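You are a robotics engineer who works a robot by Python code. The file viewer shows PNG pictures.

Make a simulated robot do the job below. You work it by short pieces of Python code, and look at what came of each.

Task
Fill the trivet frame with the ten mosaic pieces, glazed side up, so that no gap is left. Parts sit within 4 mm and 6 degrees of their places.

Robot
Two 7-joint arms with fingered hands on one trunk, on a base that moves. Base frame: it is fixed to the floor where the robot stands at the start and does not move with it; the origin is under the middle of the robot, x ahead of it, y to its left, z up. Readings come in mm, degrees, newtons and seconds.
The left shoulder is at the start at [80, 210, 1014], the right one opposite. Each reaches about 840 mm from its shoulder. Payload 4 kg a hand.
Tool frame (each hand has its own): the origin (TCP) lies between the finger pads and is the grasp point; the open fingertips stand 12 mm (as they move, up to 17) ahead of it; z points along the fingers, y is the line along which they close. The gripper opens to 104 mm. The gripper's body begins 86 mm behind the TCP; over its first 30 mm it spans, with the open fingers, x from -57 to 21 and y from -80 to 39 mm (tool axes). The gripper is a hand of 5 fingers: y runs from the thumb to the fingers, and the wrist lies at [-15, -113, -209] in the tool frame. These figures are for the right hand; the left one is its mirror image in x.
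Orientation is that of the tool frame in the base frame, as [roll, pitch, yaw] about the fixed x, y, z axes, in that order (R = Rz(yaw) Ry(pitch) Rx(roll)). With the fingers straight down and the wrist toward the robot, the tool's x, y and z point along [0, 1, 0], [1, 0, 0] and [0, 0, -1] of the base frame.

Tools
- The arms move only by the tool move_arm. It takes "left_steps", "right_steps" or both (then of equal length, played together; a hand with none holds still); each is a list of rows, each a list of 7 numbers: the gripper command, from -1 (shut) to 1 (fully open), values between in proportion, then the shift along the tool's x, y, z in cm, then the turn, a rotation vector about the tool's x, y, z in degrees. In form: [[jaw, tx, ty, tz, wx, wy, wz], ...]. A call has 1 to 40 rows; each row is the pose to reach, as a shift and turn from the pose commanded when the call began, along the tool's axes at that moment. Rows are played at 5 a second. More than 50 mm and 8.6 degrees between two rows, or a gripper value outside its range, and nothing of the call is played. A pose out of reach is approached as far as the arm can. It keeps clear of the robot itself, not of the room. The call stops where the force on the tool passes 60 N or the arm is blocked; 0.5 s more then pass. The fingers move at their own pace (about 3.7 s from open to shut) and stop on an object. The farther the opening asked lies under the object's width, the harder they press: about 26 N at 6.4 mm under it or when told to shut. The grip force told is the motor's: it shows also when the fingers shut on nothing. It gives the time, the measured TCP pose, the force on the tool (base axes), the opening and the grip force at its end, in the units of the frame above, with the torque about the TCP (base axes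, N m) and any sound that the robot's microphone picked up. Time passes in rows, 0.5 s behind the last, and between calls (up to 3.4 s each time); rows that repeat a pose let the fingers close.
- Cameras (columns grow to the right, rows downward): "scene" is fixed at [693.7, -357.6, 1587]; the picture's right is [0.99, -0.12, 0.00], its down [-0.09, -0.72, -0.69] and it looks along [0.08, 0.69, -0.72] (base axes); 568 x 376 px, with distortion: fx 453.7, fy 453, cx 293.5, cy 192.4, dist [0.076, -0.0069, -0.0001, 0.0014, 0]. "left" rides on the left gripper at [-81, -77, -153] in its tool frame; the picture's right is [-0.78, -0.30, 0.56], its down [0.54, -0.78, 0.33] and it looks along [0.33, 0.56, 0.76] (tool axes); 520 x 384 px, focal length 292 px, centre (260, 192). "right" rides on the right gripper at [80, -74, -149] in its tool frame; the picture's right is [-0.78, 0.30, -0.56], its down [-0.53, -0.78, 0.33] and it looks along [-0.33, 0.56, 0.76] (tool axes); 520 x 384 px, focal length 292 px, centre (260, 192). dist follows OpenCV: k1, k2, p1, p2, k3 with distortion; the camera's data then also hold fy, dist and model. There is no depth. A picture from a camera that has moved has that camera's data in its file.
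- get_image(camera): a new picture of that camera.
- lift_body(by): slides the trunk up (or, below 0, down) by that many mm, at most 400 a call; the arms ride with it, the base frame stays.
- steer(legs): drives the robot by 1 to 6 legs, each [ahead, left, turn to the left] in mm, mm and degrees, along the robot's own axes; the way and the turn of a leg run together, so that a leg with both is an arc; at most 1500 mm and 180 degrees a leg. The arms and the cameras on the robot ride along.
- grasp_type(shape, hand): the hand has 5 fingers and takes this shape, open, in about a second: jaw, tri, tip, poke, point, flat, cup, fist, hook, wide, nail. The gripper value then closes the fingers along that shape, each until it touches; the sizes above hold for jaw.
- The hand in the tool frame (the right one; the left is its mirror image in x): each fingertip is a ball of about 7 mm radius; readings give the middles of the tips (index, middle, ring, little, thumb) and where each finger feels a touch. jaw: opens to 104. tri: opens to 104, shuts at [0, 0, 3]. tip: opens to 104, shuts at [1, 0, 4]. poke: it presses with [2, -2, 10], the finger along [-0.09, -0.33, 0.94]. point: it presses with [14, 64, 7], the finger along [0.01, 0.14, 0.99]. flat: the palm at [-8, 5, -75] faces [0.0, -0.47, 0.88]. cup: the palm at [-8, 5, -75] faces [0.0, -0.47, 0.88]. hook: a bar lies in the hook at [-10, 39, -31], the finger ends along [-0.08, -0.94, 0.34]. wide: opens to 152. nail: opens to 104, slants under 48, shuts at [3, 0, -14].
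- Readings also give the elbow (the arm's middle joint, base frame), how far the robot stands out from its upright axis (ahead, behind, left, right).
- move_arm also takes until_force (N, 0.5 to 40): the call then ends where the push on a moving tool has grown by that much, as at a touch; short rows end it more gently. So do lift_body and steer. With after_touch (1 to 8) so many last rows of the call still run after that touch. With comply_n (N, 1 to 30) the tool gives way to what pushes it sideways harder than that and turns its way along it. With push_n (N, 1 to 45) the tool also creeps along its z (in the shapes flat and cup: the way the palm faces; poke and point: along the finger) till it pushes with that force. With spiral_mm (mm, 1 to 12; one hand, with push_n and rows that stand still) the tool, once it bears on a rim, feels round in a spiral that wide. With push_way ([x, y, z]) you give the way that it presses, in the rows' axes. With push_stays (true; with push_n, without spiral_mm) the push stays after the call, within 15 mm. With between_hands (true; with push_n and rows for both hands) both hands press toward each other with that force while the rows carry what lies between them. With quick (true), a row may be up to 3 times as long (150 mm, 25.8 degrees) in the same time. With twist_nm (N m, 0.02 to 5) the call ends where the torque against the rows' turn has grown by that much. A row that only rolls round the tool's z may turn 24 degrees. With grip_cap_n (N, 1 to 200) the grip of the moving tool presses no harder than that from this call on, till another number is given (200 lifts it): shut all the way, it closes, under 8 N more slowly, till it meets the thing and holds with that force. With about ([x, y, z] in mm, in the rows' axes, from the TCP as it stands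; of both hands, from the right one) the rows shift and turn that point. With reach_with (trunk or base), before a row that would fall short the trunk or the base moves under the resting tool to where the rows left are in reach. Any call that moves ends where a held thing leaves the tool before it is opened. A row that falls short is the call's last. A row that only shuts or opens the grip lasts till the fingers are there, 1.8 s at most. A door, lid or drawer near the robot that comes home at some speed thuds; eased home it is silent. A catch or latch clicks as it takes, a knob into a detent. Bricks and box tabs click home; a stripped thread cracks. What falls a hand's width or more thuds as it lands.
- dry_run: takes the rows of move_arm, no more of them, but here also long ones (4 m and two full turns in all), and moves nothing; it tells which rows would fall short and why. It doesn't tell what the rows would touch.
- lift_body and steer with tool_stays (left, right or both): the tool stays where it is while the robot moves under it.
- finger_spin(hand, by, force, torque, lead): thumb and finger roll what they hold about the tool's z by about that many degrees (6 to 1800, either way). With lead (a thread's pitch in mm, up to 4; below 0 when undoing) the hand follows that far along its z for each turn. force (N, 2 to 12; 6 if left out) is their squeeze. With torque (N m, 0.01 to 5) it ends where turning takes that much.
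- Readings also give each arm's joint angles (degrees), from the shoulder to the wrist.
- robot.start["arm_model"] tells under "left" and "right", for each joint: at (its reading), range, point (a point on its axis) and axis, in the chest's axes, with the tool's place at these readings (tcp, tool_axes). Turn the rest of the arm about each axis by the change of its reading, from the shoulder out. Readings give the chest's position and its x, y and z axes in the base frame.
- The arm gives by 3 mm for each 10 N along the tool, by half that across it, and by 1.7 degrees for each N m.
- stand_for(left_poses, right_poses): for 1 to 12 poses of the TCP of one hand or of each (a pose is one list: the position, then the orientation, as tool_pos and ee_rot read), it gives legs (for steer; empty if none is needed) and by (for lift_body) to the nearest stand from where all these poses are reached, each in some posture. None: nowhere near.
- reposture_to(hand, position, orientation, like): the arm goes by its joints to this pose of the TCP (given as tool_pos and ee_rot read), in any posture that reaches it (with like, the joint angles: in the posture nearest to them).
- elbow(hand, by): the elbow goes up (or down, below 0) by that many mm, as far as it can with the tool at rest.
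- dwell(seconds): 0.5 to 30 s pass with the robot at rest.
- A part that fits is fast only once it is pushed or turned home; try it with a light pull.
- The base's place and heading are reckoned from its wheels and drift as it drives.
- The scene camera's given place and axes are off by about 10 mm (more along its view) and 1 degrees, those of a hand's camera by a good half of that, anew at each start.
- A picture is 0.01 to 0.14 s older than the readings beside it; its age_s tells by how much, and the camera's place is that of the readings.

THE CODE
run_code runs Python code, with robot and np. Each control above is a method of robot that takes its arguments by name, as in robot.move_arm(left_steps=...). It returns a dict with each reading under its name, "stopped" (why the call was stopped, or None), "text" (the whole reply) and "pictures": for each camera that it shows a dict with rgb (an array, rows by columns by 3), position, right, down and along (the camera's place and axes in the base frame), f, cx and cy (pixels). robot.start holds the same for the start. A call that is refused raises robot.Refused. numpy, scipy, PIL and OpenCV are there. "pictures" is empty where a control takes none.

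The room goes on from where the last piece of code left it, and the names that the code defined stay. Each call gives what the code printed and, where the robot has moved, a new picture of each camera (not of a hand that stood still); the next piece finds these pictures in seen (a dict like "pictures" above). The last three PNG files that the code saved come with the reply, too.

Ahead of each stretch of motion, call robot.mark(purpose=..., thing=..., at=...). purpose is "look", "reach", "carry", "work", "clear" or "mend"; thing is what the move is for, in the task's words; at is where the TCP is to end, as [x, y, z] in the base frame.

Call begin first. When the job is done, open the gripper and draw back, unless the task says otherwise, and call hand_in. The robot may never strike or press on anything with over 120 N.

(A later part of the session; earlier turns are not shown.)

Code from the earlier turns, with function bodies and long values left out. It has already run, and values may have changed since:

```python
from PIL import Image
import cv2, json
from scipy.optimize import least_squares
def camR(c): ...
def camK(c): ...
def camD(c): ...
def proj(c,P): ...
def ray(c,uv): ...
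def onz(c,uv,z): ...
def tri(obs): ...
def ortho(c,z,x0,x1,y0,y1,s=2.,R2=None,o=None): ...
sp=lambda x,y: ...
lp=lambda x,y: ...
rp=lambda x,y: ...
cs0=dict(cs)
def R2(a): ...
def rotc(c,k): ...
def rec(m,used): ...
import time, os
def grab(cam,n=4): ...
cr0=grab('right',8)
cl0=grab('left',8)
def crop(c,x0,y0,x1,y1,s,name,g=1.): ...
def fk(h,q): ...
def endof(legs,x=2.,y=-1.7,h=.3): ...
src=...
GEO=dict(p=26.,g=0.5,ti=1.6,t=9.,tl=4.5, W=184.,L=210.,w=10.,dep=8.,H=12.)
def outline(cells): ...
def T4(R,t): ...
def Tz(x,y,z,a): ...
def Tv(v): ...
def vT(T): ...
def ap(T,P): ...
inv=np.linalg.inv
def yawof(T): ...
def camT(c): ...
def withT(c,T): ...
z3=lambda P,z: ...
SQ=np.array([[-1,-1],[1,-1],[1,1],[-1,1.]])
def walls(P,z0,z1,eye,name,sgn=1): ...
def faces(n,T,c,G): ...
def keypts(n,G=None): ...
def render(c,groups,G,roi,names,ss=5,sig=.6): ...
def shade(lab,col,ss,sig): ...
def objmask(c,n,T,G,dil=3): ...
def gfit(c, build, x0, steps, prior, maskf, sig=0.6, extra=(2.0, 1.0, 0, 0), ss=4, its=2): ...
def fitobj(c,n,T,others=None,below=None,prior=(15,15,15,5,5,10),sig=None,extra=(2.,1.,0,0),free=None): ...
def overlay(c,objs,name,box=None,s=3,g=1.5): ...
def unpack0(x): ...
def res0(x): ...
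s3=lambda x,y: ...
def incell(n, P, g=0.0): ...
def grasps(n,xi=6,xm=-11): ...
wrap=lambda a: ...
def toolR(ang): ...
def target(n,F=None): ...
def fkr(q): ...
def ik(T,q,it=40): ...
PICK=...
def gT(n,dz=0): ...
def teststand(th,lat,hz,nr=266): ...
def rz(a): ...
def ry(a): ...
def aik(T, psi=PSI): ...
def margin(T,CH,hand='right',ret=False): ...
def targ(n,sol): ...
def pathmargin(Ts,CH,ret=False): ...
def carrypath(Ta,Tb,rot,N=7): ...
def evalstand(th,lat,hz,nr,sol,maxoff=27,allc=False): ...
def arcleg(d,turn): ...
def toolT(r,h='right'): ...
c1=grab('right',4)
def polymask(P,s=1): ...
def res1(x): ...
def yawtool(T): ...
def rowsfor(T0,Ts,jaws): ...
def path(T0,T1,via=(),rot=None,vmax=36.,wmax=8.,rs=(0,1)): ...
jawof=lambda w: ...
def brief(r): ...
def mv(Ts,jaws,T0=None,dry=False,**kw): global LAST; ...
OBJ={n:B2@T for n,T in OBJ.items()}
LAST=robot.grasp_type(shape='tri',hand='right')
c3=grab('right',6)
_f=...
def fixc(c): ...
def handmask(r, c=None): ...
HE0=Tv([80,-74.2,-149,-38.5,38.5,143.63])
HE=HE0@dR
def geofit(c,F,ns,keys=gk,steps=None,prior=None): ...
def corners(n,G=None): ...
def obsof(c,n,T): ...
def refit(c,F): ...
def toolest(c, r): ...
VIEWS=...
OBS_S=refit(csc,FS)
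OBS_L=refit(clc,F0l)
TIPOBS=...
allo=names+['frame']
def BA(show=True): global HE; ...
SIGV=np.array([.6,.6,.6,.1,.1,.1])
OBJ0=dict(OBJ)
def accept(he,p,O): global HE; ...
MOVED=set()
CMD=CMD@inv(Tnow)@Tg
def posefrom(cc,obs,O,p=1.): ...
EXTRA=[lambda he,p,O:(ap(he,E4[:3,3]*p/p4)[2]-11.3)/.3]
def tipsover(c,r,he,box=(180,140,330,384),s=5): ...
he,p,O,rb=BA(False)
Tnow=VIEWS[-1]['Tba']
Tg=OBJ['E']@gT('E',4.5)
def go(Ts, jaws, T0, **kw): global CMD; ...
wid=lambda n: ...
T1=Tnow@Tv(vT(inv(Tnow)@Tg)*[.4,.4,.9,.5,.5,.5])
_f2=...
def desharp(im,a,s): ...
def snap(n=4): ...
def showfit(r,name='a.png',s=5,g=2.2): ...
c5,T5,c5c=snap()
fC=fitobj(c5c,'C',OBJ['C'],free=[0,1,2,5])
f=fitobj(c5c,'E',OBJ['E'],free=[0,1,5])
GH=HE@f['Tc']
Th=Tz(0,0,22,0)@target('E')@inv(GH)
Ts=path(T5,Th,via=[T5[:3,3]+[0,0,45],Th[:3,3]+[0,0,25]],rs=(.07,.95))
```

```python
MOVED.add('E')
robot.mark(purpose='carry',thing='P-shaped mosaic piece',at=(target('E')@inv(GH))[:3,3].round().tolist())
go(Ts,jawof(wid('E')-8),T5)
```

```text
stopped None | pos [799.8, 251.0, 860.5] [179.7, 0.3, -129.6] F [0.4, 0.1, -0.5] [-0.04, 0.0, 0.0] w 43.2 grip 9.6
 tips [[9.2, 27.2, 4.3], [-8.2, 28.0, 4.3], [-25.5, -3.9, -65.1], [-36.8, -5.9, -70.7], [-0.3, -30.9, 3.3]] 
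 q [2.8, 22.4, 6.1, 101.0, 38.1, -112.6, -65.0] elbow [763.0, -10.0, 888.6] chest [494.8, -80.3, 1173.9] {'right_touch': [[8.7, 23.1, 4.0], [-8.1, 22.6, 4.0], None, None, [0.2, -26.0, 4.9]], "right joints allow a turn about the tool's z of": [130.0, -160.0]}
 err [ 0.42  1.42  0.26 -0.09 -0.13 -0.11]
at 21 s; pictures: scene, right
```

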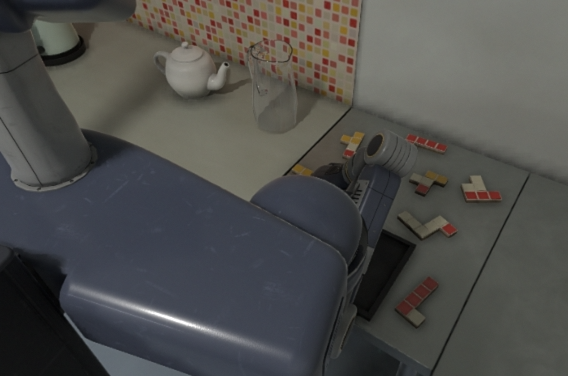

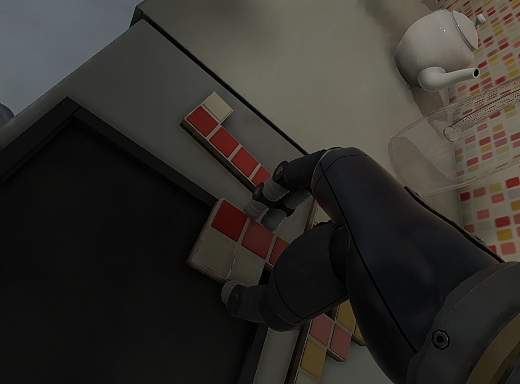

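```python
g_=src[src.index('def gfit'):src.index('def fitobj')]
src2=r'''
YC=np.array([[.299,.587,.114],[.5*.5,-.419*.5,-.081*.5],[-.169*.5,-.331*.5,.5*.5]],np.float32)
def gb(a,s): return cv2.GaussianBlur(a.astype(np.float32),(0,0),s)
def gfit(c,build,x0,steps,prior,maskf,sig=.6,extra=(2.,1.,0,0),ss=5,its=2):
    x=np.array(x0,float); steps=np.array(steps,float); prior=np.array(prior,float)
    ycc=c['rgb'].astype(np.float32)@YC.T
    for ex in extra:
        m=maskf(x,int(3+2*ex))
        if 'hand' in c: m&=~(cv2.dilate(c['hand'].astype(np.uint8),np.ones((1+2*int(ex),)*2,np.uint8))>0)
        m[:2]=m[-2:]=False; m[:,:2]=m[:,-2:]=False
        ys,xs=np.nonzero(m)
        if len(ys)<60: return None
        Hh,Ww=m.shape; roi=(max(xs.min()-4,0),max(ys.min()-4,0),min(xs.max()+5,Ww),min(ys.max()+5,Hh))
        mm=m[roi[1]:roi[3],roi[0]:roi[2]]; s_=ss if ex<1 else 3
        e2=np.hypot(ex,.5); im=gb(ycc,e2)[roi[1]:roi[3],roi[0]:roi[2]]; sg=np.hypot(sig,e2); sgc=np.hypot(sg,.7)
        Y=im[mm].astype(float); w=np.ones(len(Y)); gain=np.ones((len(Y),3)); off=np.zeros((len(Y),3))
        def sh(lab,col):
            a=shade(lab,col,s_,sg); a[...,1:]=gb(a[...,1:],.7); return a[mm]
        def loc(v):
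            a=np.zeros(mm.shape+v.shape[1:],np.float32); a[mm]=v; return gb(a,5+2*ex)[mm]
        for it in range(its):
            names={}; cam,groups,G=build(x); lab=render(cam,groups,G,roi,names,s_)
            A=[gb(cv2.resize((lab==k).astype(np.float32),mm.shape[::-1],interpolation=cv2.INTER_AREA),sg) for k in range(len(names)+1)]
            BB=[np.stack([a[mm] for a in A],1).astype(float),np.stack([gb(a,.7)[mm] for a in A],1).astype(float)]
            for _ in range(4):
                col=np.zeros((len(A),3)); syn=np.zeros_like(Y); Ps=[]
                for ch in range(3):
                    B0=BB[min(ch,1)]; B=B0*gain[:,ch:ch+1]; y=Y[:,ch]-off[:,ch]; B3=B0**3*w[:,None]
                    mean=(B3.T@(y/gain[:,ch])+1e-9*y.mean())/(B3.sum(0)+1e-9); lam=.004*(B**2).sum(0)+.05
                    Ni=inv((B*w[:,None]).T@B+np.diag(lam)); col[:,ch]=Ni@((B*w[:,None]).T@y+lam*mean); syn[:,ch]=B0@col[:,ch]; Ps.append((B,Ni))
                W_=w[:,None]; n0=loc(w)[:,None]+1e-9; ms=loc(syn*W_)/n0; my=loc(Y*W_)/n0
                vs=loc(syn*syn*W_)/n0-ms*ms; cv=loc(syn*Y*W_)/n0-ms*my; g0=(my[:,:1]+1)/(np.abs(ms[:,:1])+1); k=(.12*ms[:,:1])**2+1
                gain=np.clip((cv+k*g0)/(vs+k),.3,3); off=my-gain*ms
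                r=Y-syn*gain-off; sc=1/(my[:,0]+25)*80; rn=np.linalg.norm(r,axis=1)*sc; s=max(np.median(rn)*4,2.); w=sc**2/(1+(rn/s)**2)
            J=[]
            for i in range(len(x)):
                d=np.zeros(len(x)); d[i]=steps[i]*(1+ex); o=[]
                for sgn in (1,-1):
                    cam,groups,G=build(x+sgn*d); o.append(sh(render(cam,groups,G,roi,dict(names),s_),col))
                j=(o[0]-o[1])/(2*d[i])*gain
                for ch,(B,Ni) in enumerate(Ps): j[:,ch]-=B@(Ni@((B*w[:,None]).T@j[:,ch]))
                j-=loc(j*W_)/n0
                J.append(j.ravel())
            J=np.array(J).T; W=np.repeat(w,3)/(s*1.5)**2
            Hs=(J*W[:,None]).T@J+np.diag(1/prior**2)
            x=x+np.linalg.solve(Hs,(J*W[:,None]).T@r.ravel()-(x-x0)/prior**2)
    S_=np.zeros_like(im); S_[mm]=syn*gain+off; Yi=inv(YC).T
    return dict(x=x,sd=np.sqrt(np.diag(inv(Hs))),H=Hs-np.diag(1/prior**2),rms=float(np.sqrt((r**2).mean())),roi=roi,syn=S_@Yi,im=im@Yi,m=mm,n=len(Y))
'''
exec(src2); exec(_f2.replace("n+'T'+str(k)","n+'T'+v[0]"))
c6,T6,c6c=snap(16); R_c6=LAST
t0=time.time()
for fr in (None,[0,1,5]):
    f=fitobj(c5c,'E',OBJ['E'],free=fr,prior=(5,5,5,3,3,5)); print(f['x'],f['sd'],f['rms'],'in hand',vT(inv(gT('E'))@inv(HE@f['Tc'])))
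showfit(f,'b.png')
for fr in (None,[0,1,5]):
    f=fitobj(c6c,'E',T6@GH,free=fr,prior=(5,5,5,3,3,5)); print(f['x'],f['sd'],f['rms'],'in hand',vT(inv(gT('E'))@inv(HE@f['Tc'])))
print(time.time()-t0)
overlay(c6c,{n:OBJ[n] for n in ('frame','A','B','F')},'c.png',(0,60,380,384),3,3.5)
crop(c6,0,60,380,384,4,'a.png',4.5)
```

```text
[-1.69  0.48  0.92  0.61 -0.24 -0.39] [0.05 0.04 0.09 0.12 0.18 0.08] 2.0668038939949986 in hand [-1.43  1.1  -3.98  0.05 -0.71 -0.12]
[-1.3   0.14 -0.52] [0.04 0.03 0.06] 2.1280731781131936 in hand [-1.15  0.7  -4.87 -0.19 -0.1  -0.25]
[-0.45  0.39  1.67  1.82 -2.23  1.67] [0.06 0.05 0.09 0.13 0.17 0.08] 3.9499441901241843 in hand [-1.36  1.36 -3.29  2.05 -1.91  1.01]
[ 0.19 -0.18  0.78] [0.04 0.03 0.07] 3.8163937771220606 in hand [-0.9   0.62 -4.87 -0.19 -0.1   0.12]
3.730860948562622
at 21 s; pictures: b.png, c.png, a.png
```

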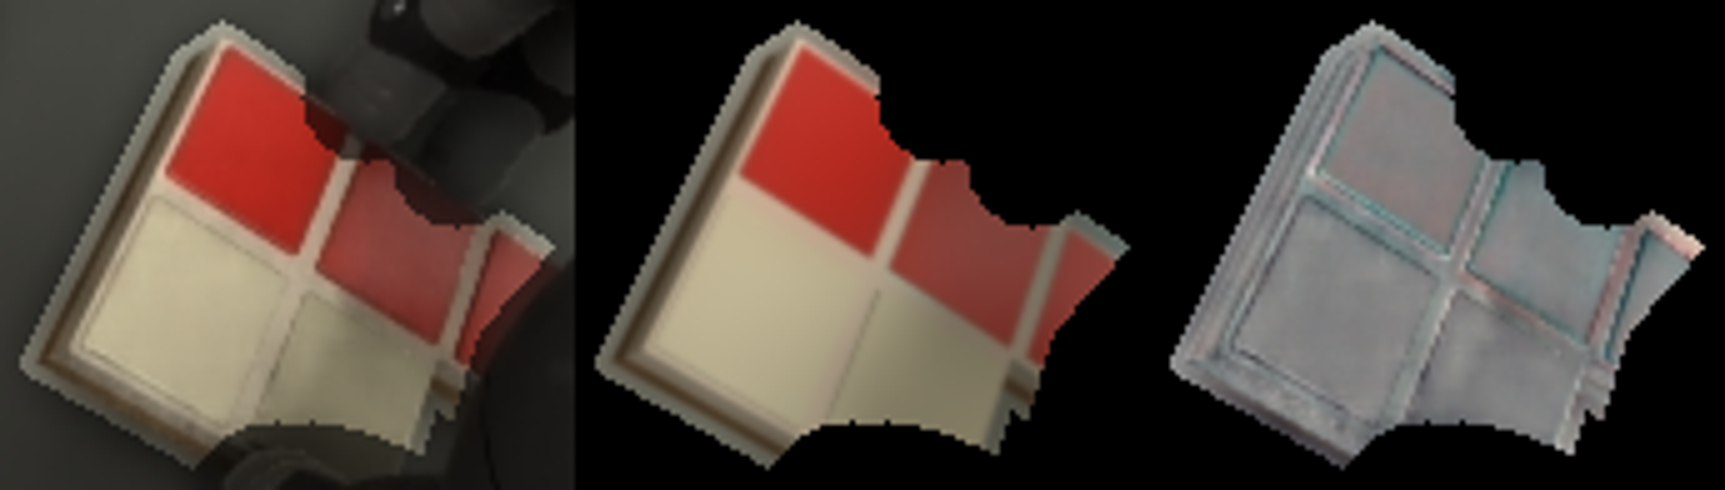

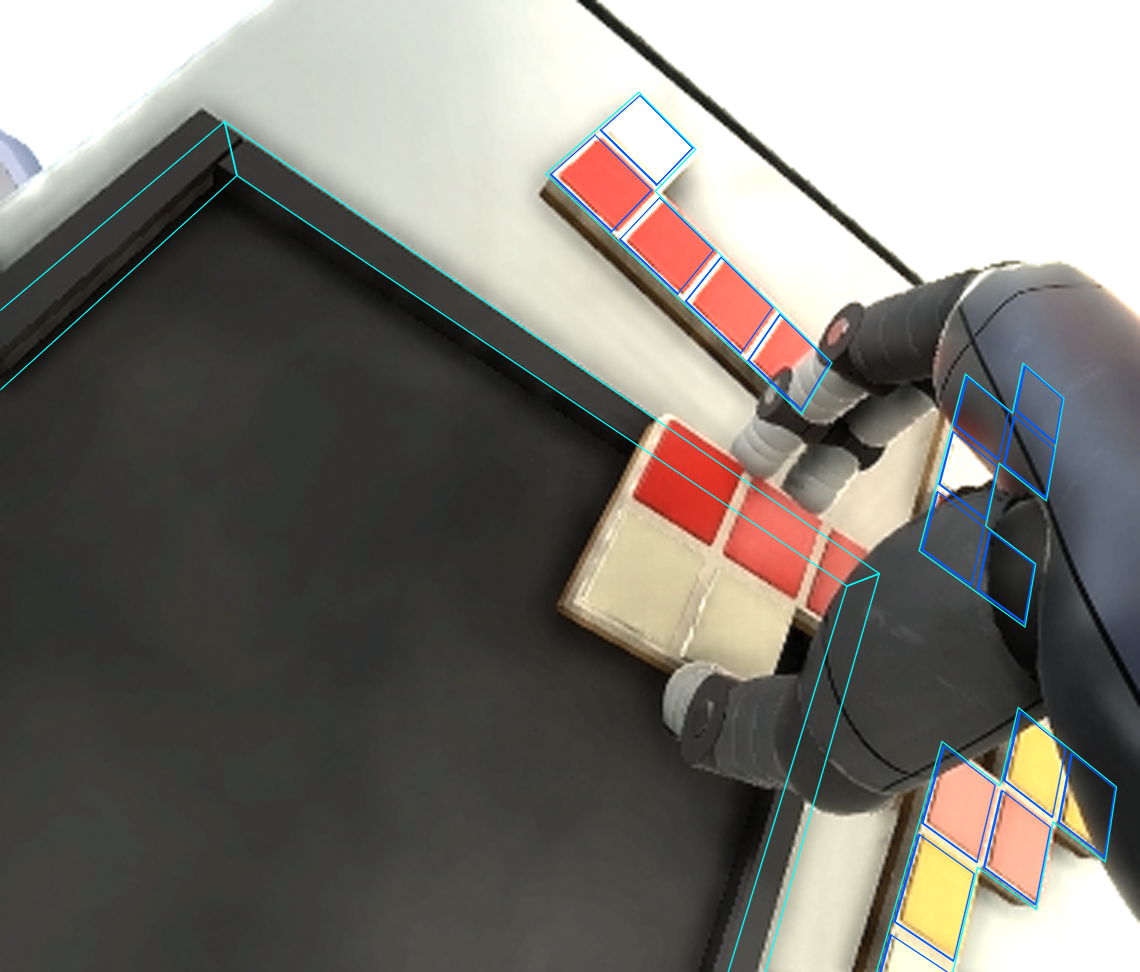

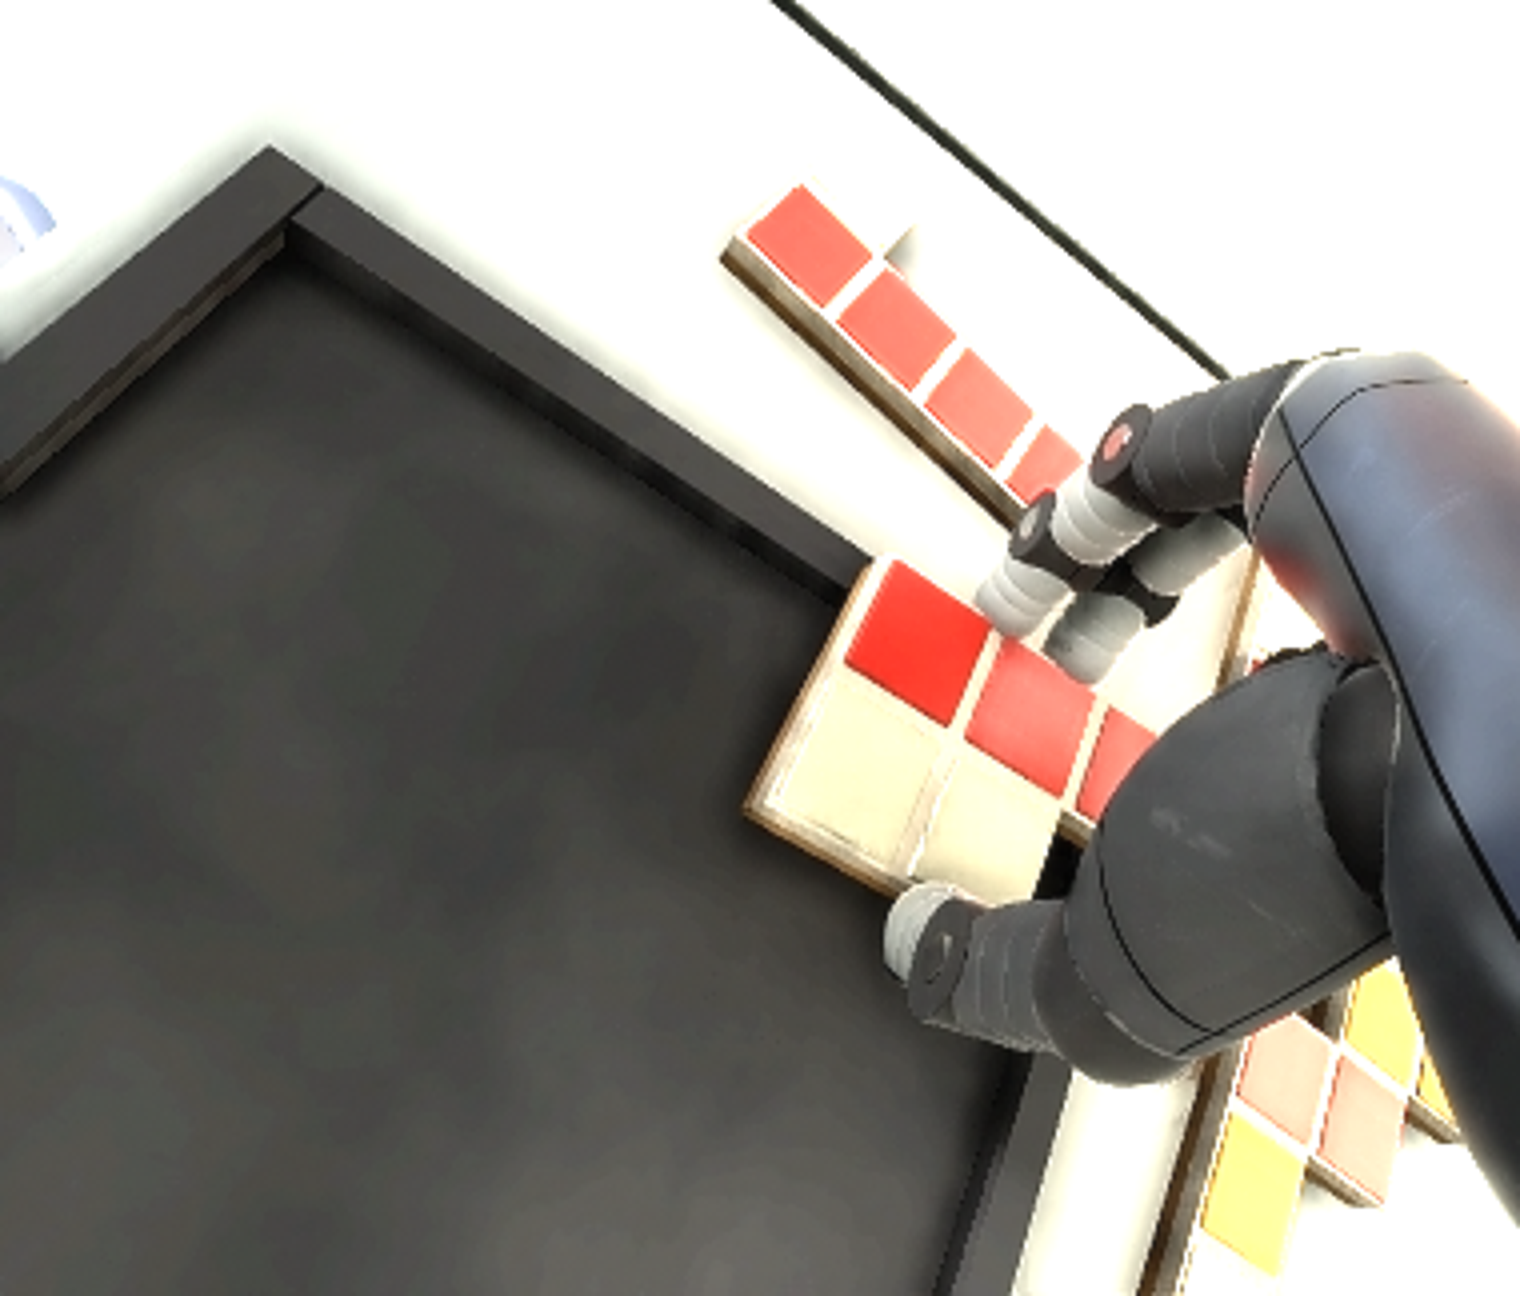

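```python
def cropg(c,x0,y0,x1,y1,s,name,lo,hi):
    a=c['rgb'][y0:y1,x0:x1].astype(np.float32); a=np.clip((a-lo)/(hi-lo),0,1)**.8*255
    Image.fromarray(a.astype(np.uint8)).resize((int(a.shape[1]*s),int(a.shape[0]*s)),Image.BICUBIC).save(name)
cropg(c6,0,85,150,200,9,'a.png',0,24)
cropg(cr0,0,0,230,150,6,'b.png',3,45)
cropg(c1,100,165,300,360,6,'c.png',3,45)
F6={n:fitobj(c6c,n,OBJ[n],prior=(5,5,5,2,2,5)) for n in 'AF'}
for n,r in F6.items(): print(n,r['x'],r['sd'],r['rms'])
VIEWS.append(dict(T=T6,obs={n:obsof(c6c,n,f['T']) for n,f in F6.items()},c=c6,r=LAST))
he,p,O,rb=BA()
```

```text
A [ 1.35 -0.1   0.88 -0.09 -0.04 -0.29] [0.03 0.09 0.1  0.13 0.15 0.13] 2.367920815032972
F [0.16 0.56 0.84 0.19 0.72 0.02] [0.1  0.08 0.12 0.15 0.2  0.1 ] 4.279185372192413
cost 100.80688839618982 1595 HE [  4.7   -1.97 -18.25   0.83   0.29  -1.01] [0.55 0.7  0.66 0.12 0.11 0.15] z,p,zf [830.13  25.21 831.8 ] [ 0.5   0.06 10.  ] tilt [ 0.05 -0.03] base [-0.84 -5.38  1.04 -2.63 -1.93  0.5 ]
2 vs cam [-0.46  0.4   0.5  -0.06  0.01  0.02] vs tool [ 0.12  1.03  0.64 -0.05 -0.    0.03]
3 vs cam [ 0.98 -0.39  0.65 -0.03  0.02 -0.  ] vs tool [-0.52 -0.33 -0.84  0.06 -0.04 -0.06]
4 vs cam [ 0.05 -0.28 -0.42  0.03  0.12 -0.05] vs tool [-0.28  0.28  0.26  0.07 -0.08 -0.06]
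5 vs cam [ 1.23 -0.14 -0.6   0.02 -0.03  0.01] vs tool [-0.53 -0.13  0.07  0.02 -0.05  0.05]
at 21 s; pictures: a.png, b.png, c.png
```

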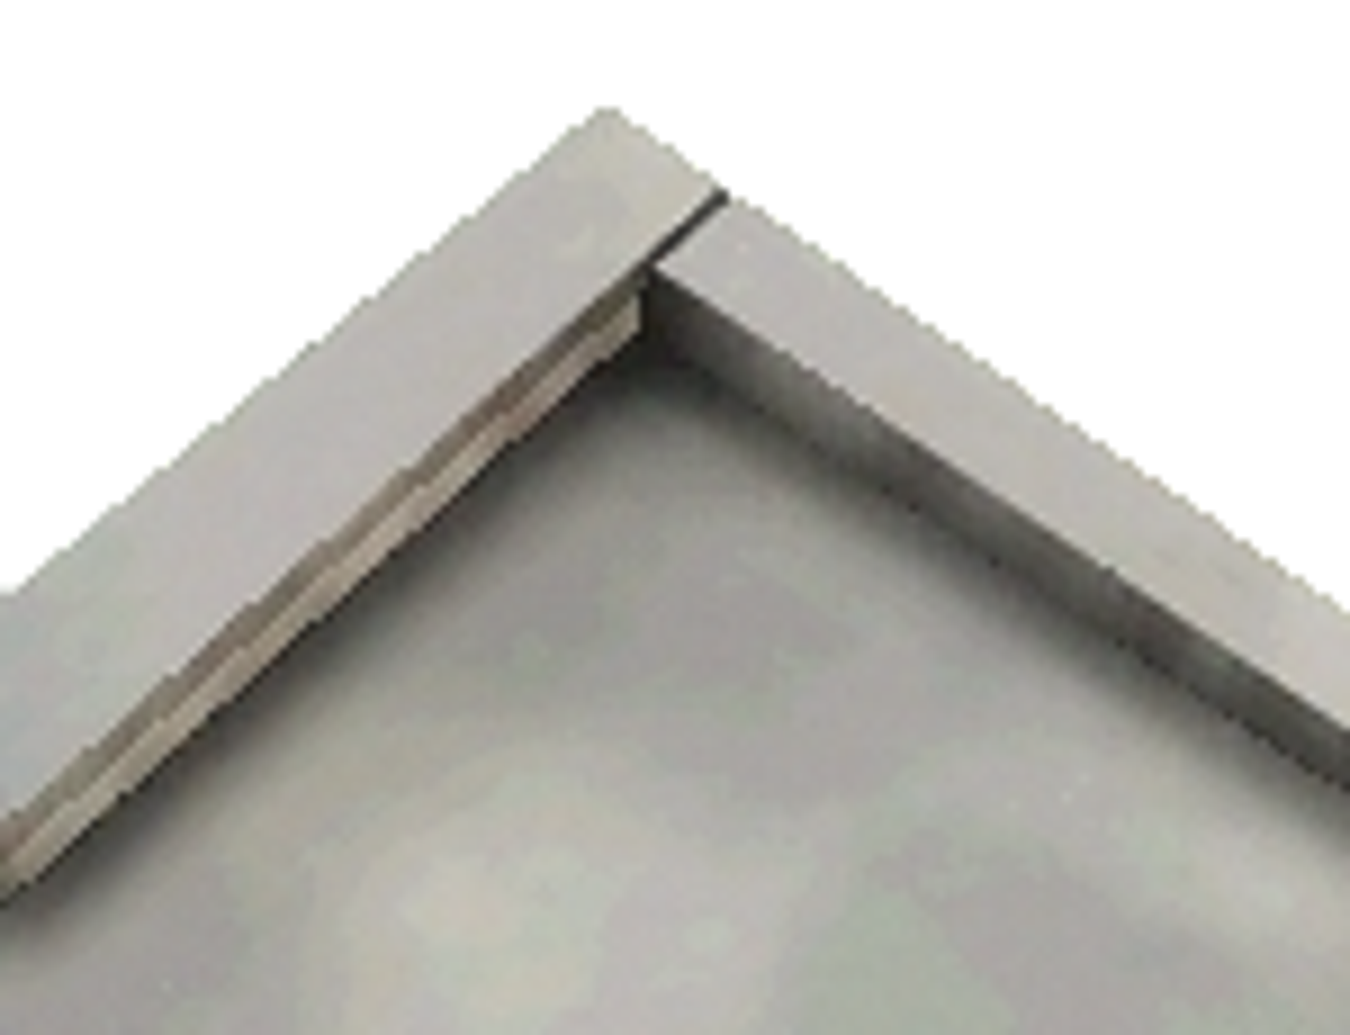

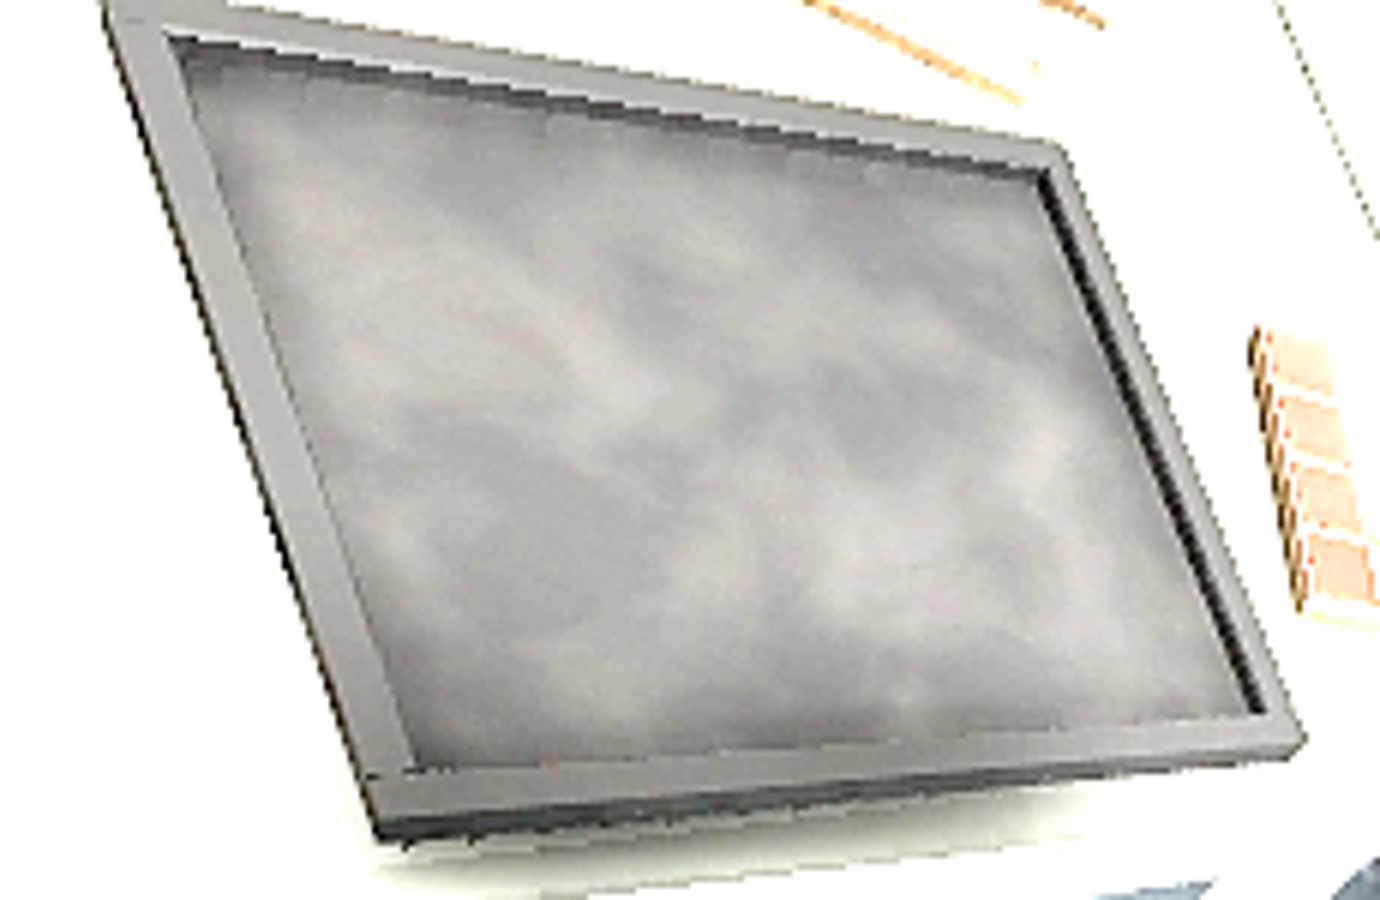

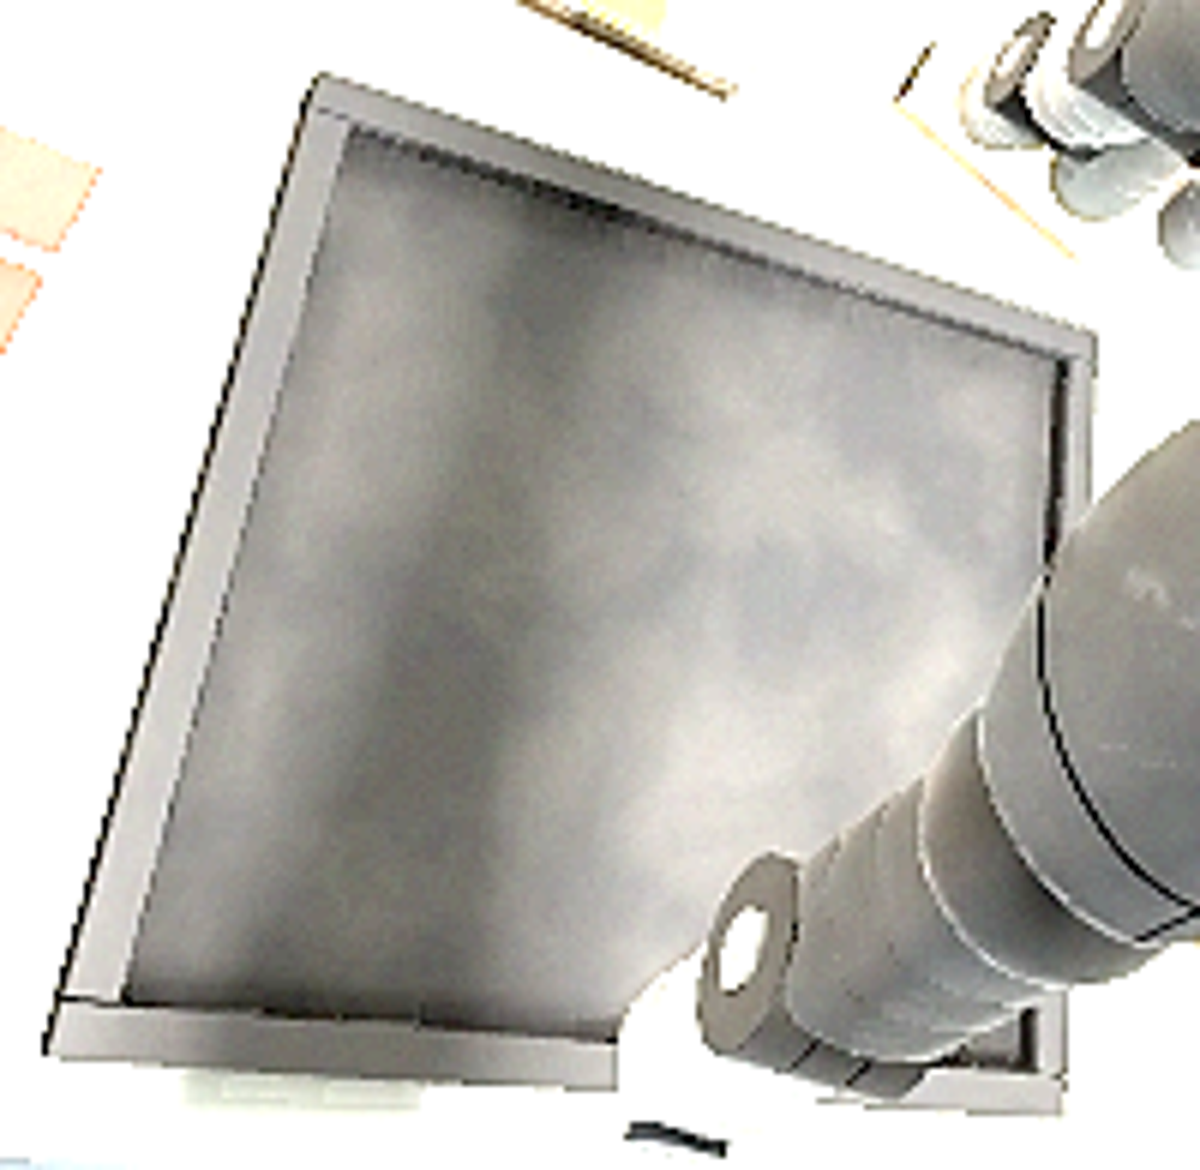

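```python
accept(he,p,O)
cp=lambda o,s:(lambda x,y:np.array([o[0]+(x+.5)/s-.5,o[1]+(y+.5)/s-.5]))
a6,a0,a1=cp((0,85),9),cp((0,0),6),cp((100,165),6)
# (view, sx, sy, outer, level, uv)
FC=[(5,-1,1,1,0,a6(607,102)),(5,-1,1,0,0,a6(651,266)),(5,-1,1,0,1,a6(643,324)),
(0,1,1,0,0,a0(166,34)),(0,1,-1,0,0,a0(1046,168)),(0,-1,-1,0,0,a0(1268,713)),(0,-1,1,0,0,a0(416,771)),(0,-1,1,1,1,a0(378,845)),(0,-1,-1,1,0,a0(1308,740)),(0,-1,-1,1,1,a0(1291,760)),(0,1,-1,1,0,a0(1064,141)),
(1,1,1,1,0,a1(322,68)),(1,1,1,0,0,a1(352,122)),(1,1,-1,0,0,a1(1071,361)),(1,1,-1,1,0,a1(1099,331)),(1,-1,1,0,0,a1(125,1001)),(1,-1,-1,0,0,a1(1036,1072)),(1,-1,-1,1,0,a1(1065,1115))]
FE=[]
def fpt(G,sx,sy,out,lev): return np.array([sx*(G['W']/2+out*G['w']),sy*(G['L']/2+out*G['w']),-lev*(G['H'] if out else G['dep'])])
from scipy.ndimage import map_coordinates
def edgeobs(c,T,excl=None,win=1.6,nseg=8):
    G=GEO; eye=ap(inv(T),c['position']); Yl=c['rgb'].astype(np.float32)@YC[0]; bad=c.get('hand',np.zeros(Yl.shape,bool)).copy()
    if excl is not None: bad|=excl
    bad=cv2.dilate(bad.astype(np.uint8),np.ones((5,5),np.uint8))>0; out=[]
    for i in range(4):
        s0,s1=SQ[i],SQ[(i+1)%4]; nrm=(s0+s1)/2
        for o in (0,1):
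            a=fpt(G,*s0,o,0); vis=(eye[:2]-a[:2])@nrm>0
            lev=1 if (o and vis) else 0
            if o and vis and EDGE_TOP_ONLY: continue
            A,B=fpt(G,*s0,o,lev),fpt(G,*s1,o,lev)
            for k in range(nseg):
                t=np.linspace(.03+.94*k/nseg,.03+.94*(k+1)/nseg,60)[:,None]; P=ap(T,A+(B-A)*t)
                if ((P-c['position'])@c['along']).min()<20: continue
                uv=proj(c,P); ok=(uv>6).all(1)&(uv[:,0]<Yl.shape[1]-7)&(uv[:,1]<Yl.shape[0]-7); uv=uv[ok]
                if len(uv)<25: continue
                ii=np.round(uv).astype(int); uv=uv[~bad[ii[:,1],ii[:,0]]]
                if len(uv)<25: continue
                d=uv[-1]-uv[0]; d/=np.linalg.norm(d); nn=np.array([d[1],-d[0]])
                if (proj(c,ap(T,(A+(B-A)*t[30])+np.r_[nrm,0]))-proj(c,P[30]))@nn<0: nn=-nn
                so=np.arange(-win-2,win+2.01,.1); Q=uv[:,None]+so[None,:,None]*nn
                pr=map_coordinates(Yl,[Q[...,1],Q[...,0]],order=1).mean(0); gr=np.gradient(pr,so); gr=cv2.GaussianBlur(gr[None],(0,0),2)[0]
                sel=np.abs(so)<=win; j=np.argmax(np.where(sel,gr,-1e9))
                if abs(so[j])>win-.15 or gr[j]<1.0: continue
                out.append((i,o,lev,uv.mean(0)+so[j]*nn,so[j],gr[j]))
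    return out
EDGE_TOP_ONLY=False
def edgeres(cam,T,G,E):
    if not E: return np.zeros(0)
    A=ap(T,[fpt(G,*SQ[e[0]],e[1],e[2]) for e in E])-cam['position']; B=ap(T,[fpt(G,*SQ[(e[0]+1)%4],e[1],e[2]) for e in E])-cam['position']
    l=np.cross(A,B)@camR(cam); l/=np.linalg.norm(l[:,:2],axis=1,keepdims=True); uv=np.array([e[3] for e in E])
    return l[:,0]*(uv[:,0]-cam['cx'])+l[:,1]*(uv[:,1]-cam['cy'])+l[:,2]*cam['f']
FK=['W','L','w','dep','H']
def BA(show=True):
    nv=len(VIEWS); p0=GEO['p']; CO={n:corners(n) for n in allo}
    def un(x):
        he=HE0@Tv(x[:6]); z,p,zf=x[6:9]
        O={n:Tz(x[9+3*i],x[10+3*i],zf if n=='frame' else z,x[11+3*i]) for i,n in enumerate(allo)}
        tl=Tz(950,300,820,0); tl=tl@Tv([0,0,0,x[60],x[61],0])@inv(tl)
        O={n:tl@T for n,T in O.items()}
        cb=Tz(400,-80,0,0); Bs=[cb@Tz(x[42+3*i],x[43+3*i],0,x[44+3*i])@inv(cb) for i in range(2)]
        return he,p,O,Bs,dict(zip(FK,x[62:67]))
    def res(x):
        he,p,O,Bs,G=un(x); r=[]
        def add(c,obs,s):
            for n,(uv,ok) in obs.items():
                if ok.any(): r.append(((proj(c,ap(O[n],CO[n][ok]*p/p0))-uv[ok])/s).ravel())
        add(withT(cs0,Bs[0]@camT(cs0)@Tv(x[48:54])),OBS_S,.6); add(withT(cl0,Bs[0]@camT(cl0)@Tv(x[54:60])),OBS_L,.6)
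        cams=[]
        for i,V in enumerate(VIEWS):
            e=x[67+6*i:73+6*i]; T=V['T']@Tv(e)@he
            if 'base' in V: T=Bs[V['base']]@T
            cams.append(withT(c3,T)); add(cams[-1],V['obs'],.4); r.append(e/SIGV); V['camT']=T
            r.append(edgeres(cams[-1],O['frame'],G,V.get('E'))/.3)
        for vi,sx,sy,o,lev,uv in FC: r.append((proj(cams[vi],ap(O['frame'],fpt(G,sx,sy,o,lev)))-uv)/.6)
        cam=withT(c3,he)
        for P,uv in TIPOBS: r.append((proj(cam,P)-uv)/1.5)
        for f in EXTRA: r.append(np.atleast_1d(f(he,p,O)))
        r+=[x[:6]/[5,5,12,.8,.8,.8],x[48:54]/[7,7,12,.7,.7,.7],x[54:60]/[4,4,7,.6,.6,.6],x[42:48]/[12,12,1.2,8,8,.8],x[60:62]/.1]
        return np.concatenate(r)
    x=np.r_[vT(inv(HE0)@HE),OBJ0['A'][2,3],p0,OBJ0['frame'][2,3],np.concatenate([[*OBJ0[n][:2,3],yawof(OBJ0[n])] for n in allo]),np.zeros(20),[GEO[k] for k in FK],np.zeros(6*nv)]
    r=least_squares(res,x,method='lm'); he,p,O,Bs,G=un(r.x); res(r.x); sd=np.sqrt(np.diag(inv(r.jac.T@r.jac)))
    for i,V in enumerate(VIEWS): V['Tba']=V['T']@Tv(r.x[67+6*i:73+6*i])
    if show:
        print('cost',round(r.cost,1),len(r.fun),'HE',r.x[:6],sd[:6],'z,p,zf',r.x[6:9],sd[6:9],'tilt',r.x[60:62],'\n frame',r.x[39:42],r.x[62:67],sd[62:67],'play',r.x[62]-7*p,r.x[63]-8*p)
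    return he,p,O,G
def accept(he,p,O,G):
    global HE
    s=p/GEO['p']
    for k in GEO: GEO[k]*=s
    GEO.update(G); HE=he; OBJ0.update(O)
    for n in O:
        if n not in MOVED: OBJ[n]=O[n]
accept(*BA())
heldmask=objmask(c6c,'E',T6@GH,GEO,4)
for it in range(2):
    for vi,c,ex in ((0,cr0,None),(1,c1,None),(5,c6,heldmask)):
        cc=withT(c,VIEWS[vi]['camT'])
        if vi<2: cc['rgb']=desharp(c['rgb'],.7,1.)
        VIEWS[vi]['E']=edgeobs(cc,OBJ['frame'],ex,win=2.5 if it==0 else 1.5)
    accept(*BA())
for vi in (0,1,5):
    E=VIEWS[vi]['E']; rs=edgeres(withT(c3,VIEWS[vi]['camT']),OBJ['frame'],GEO,E)
    for key in sorted({e[:3] for e in E}): print(vi,key,np.array([r for e,r in zip(E,rs) if e[:3]==key]))
```

```text
cost 105.0 1627 HE [  4.76  -2.02 -18.38   0.83   0.29  -0.96] [0.55 0.69 0.67 0.11 0.11 0.15] z,p,zf [830.1   25.23 836.73] [0.5  0.06 0.74] tilt [ 0.05 -0.03] 
 frame [826.67 161.15  50.04] [176.85 203.08   9.46   7.46  10.9 ] [0.72 0.81 0.27 0.93 1.27] play 0.2487154646623253 1.2531203233012604
cost 180.9 1750 HE [  4.94  -1.7  -18.41   0.88   0.25  -0.92] [0.53 0.67 0.66 0.11 0.1  0.14] z,p,zf [830.13  25.22 835.79] [0.49 0.06 0.51] tilt [ 0.04 -0.03] 
 frame [826.72 161.15  50.  ] [178.64 204.14   9.37   8.23  10.28] [0.43 0.54 0.07 0.76 0.42] play 2.0708848564632376 2.352749388963531
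cost 163.0 1749 HE [  4.78  -1.75 -18.33   0.88   0.29  -0.95] [0.53 0.67 0.66 0.11 0.1  0.14] z,p,zf [830.23  25.22 835.95] [0.49 0.06 0.52] tilt [ 0.01 -0.04] 
 frame [826.9  161.29  50.02] [178.69 204.16   9.28   8.29  10.52] [0.43 0.54 0.08 0.76 0.42] play 2.1751843698608013 2.433849487398163
0 (0, 0, 0) [-0.13 -0.02 -0.02  0.08 -0.01 -0.01 -0.01 -0.01]
0 (0, 1, 0) [0.01 0.02 0.02 0.02 0.13 0.03 0.03 0.04]
0 (1, 0, 0) [-0.62 -0.62 -0.53 -0.53 -0.53 -0.53 -0.54 -0.44]
0 (1, 1, 0) [0.42 0.42 0.52 0.62 0.72 0.72]
0 (2, 0, 0) [ 0.06  0.06  0.07  0.27  0.17  0.17  0.27 -0.03]
0 (2, 1, 1) [-0.1  -0.09 -0.09 -0.09 -0.09 -0.09 -0.19 -0.18]
0 (3, 0, 0) [-0.29 -0.09 -0.19 -0.19 -0.29  0.01 -0.09 -0.2 ]
0 (3, 1, 1) [ 0.19  0.19  0.29  0.09 -0.01 -0.01  0.09 -0.01]
1 (0, 0, 0) [-0.23]
1 (0, 1, 0) [0.11]
1 (1, 0, 0) [-0.25 -0.36 -0.66 -0.46 -0.06  0.23  0.23  0.13]
1 (1, 1, 0) [ 0.2   0.19  0.09  0.09 -0.01  0.19  0.19  0.08]
1 (2, 0, 0) [0.18 0.18 0.18 0.29 0.19 0.19 0.09 0.09]
1 (2, 1, 1) [ 0.01  0.02 -0.08 -0.08 -0.08 -0.17 -0.17 -0.17]
1 (3, 0, 0) [0.24 0.05 0.25 0.16]
1 (3, 1, 0) [ 0.13  0.24  0.04  0.14 -0.15]
5 (1, 0, 0) [0.51]
5 (1, 1, 0) [0.09 0.04]
5 (2, 0, 0) [0.05 0.05 0.06 0.16 0.26]
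5 (2, 1, 0) [-0.25 -0.25 -0.25 -0.15 -0.14]
5 (3, 0, 0) [0.31 0.45]
5 (3, 1, 0) [-0.09 -0.05]
at 21 s; pictures: none, as the robot has not moved
```

```python
def ov(c,objs,box,s,g):
    overlay(c,objs,'tmp.jpg',box,s,g); return np.array(Image.open('tmp.jpg'))
c6b=withT(c6,VIEWS[5]['camT']); T6b=VIEWS[5]['Tba']
ob5={n:obsof(c5c,n,fitobj(c5c,n,OBJ[n],prior=(5,5,5,2,2,5))['T']) for n in 'CFD'}
Tc5,e=posefrom(c5c,ob5,OBJ); c5b=withT(c5,Tc5); print(e,vT(inv(T5@HE)@Tc5))
f5=fitobj(c5b,'E',OBJ0['E'],free=[0,1,5]); GH=HE@f5['Tc']; print('before lift',vT(inv(gT('E'))@inv(GH)))
for pr in ((5,5,5,3,3,5),(2,2,.05,3,3,5),(2,2,.02,.02,.02,5)):
    f=fitobj(c6b,'E',T6b@GH,below={'frame':OBJ['frame']},prior=pr,extra=(1,0,0)); print(f['rms'],'in hand',vT(inv(gT('E'))@inv(HE@f['Tc'])))
showfit(f,'b.png',g=3)
box=(180,190,290,295)
Image.fromarray(np.concatenate([ov(c5b,{'E':f5['T']},box,8,2.2),ov(c6b,{'E':T6b@GH},box,8,3)],1)).save('a.png')
Image.fromarray(np.concatenate([ov(c5b,{},box,8,2.2),ov(c6b,{},box,8,3)],1)).save('c.png')
```

```text
0.19124091083423664 [ 0.36 -0.28  0.31 -0.14 -0.18 -0.02]
before lift [-1.96  0.66 -4.44 -0.01  0.03 -0.32]
1.6441647379619388 in hand [-1.61  0.6  -4.62 -0.33 -0.88  0.4 ]
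1.6620929712859978 in hand [-1.65  0.76 -4.43 -0.51 -1.19  0.4 ]
1.641035757004392 in hand [-1.82  0.78 -4.44 -0.01  0.02  0.07]
at 21 s; pictures: b.png, a.png, c.png
```

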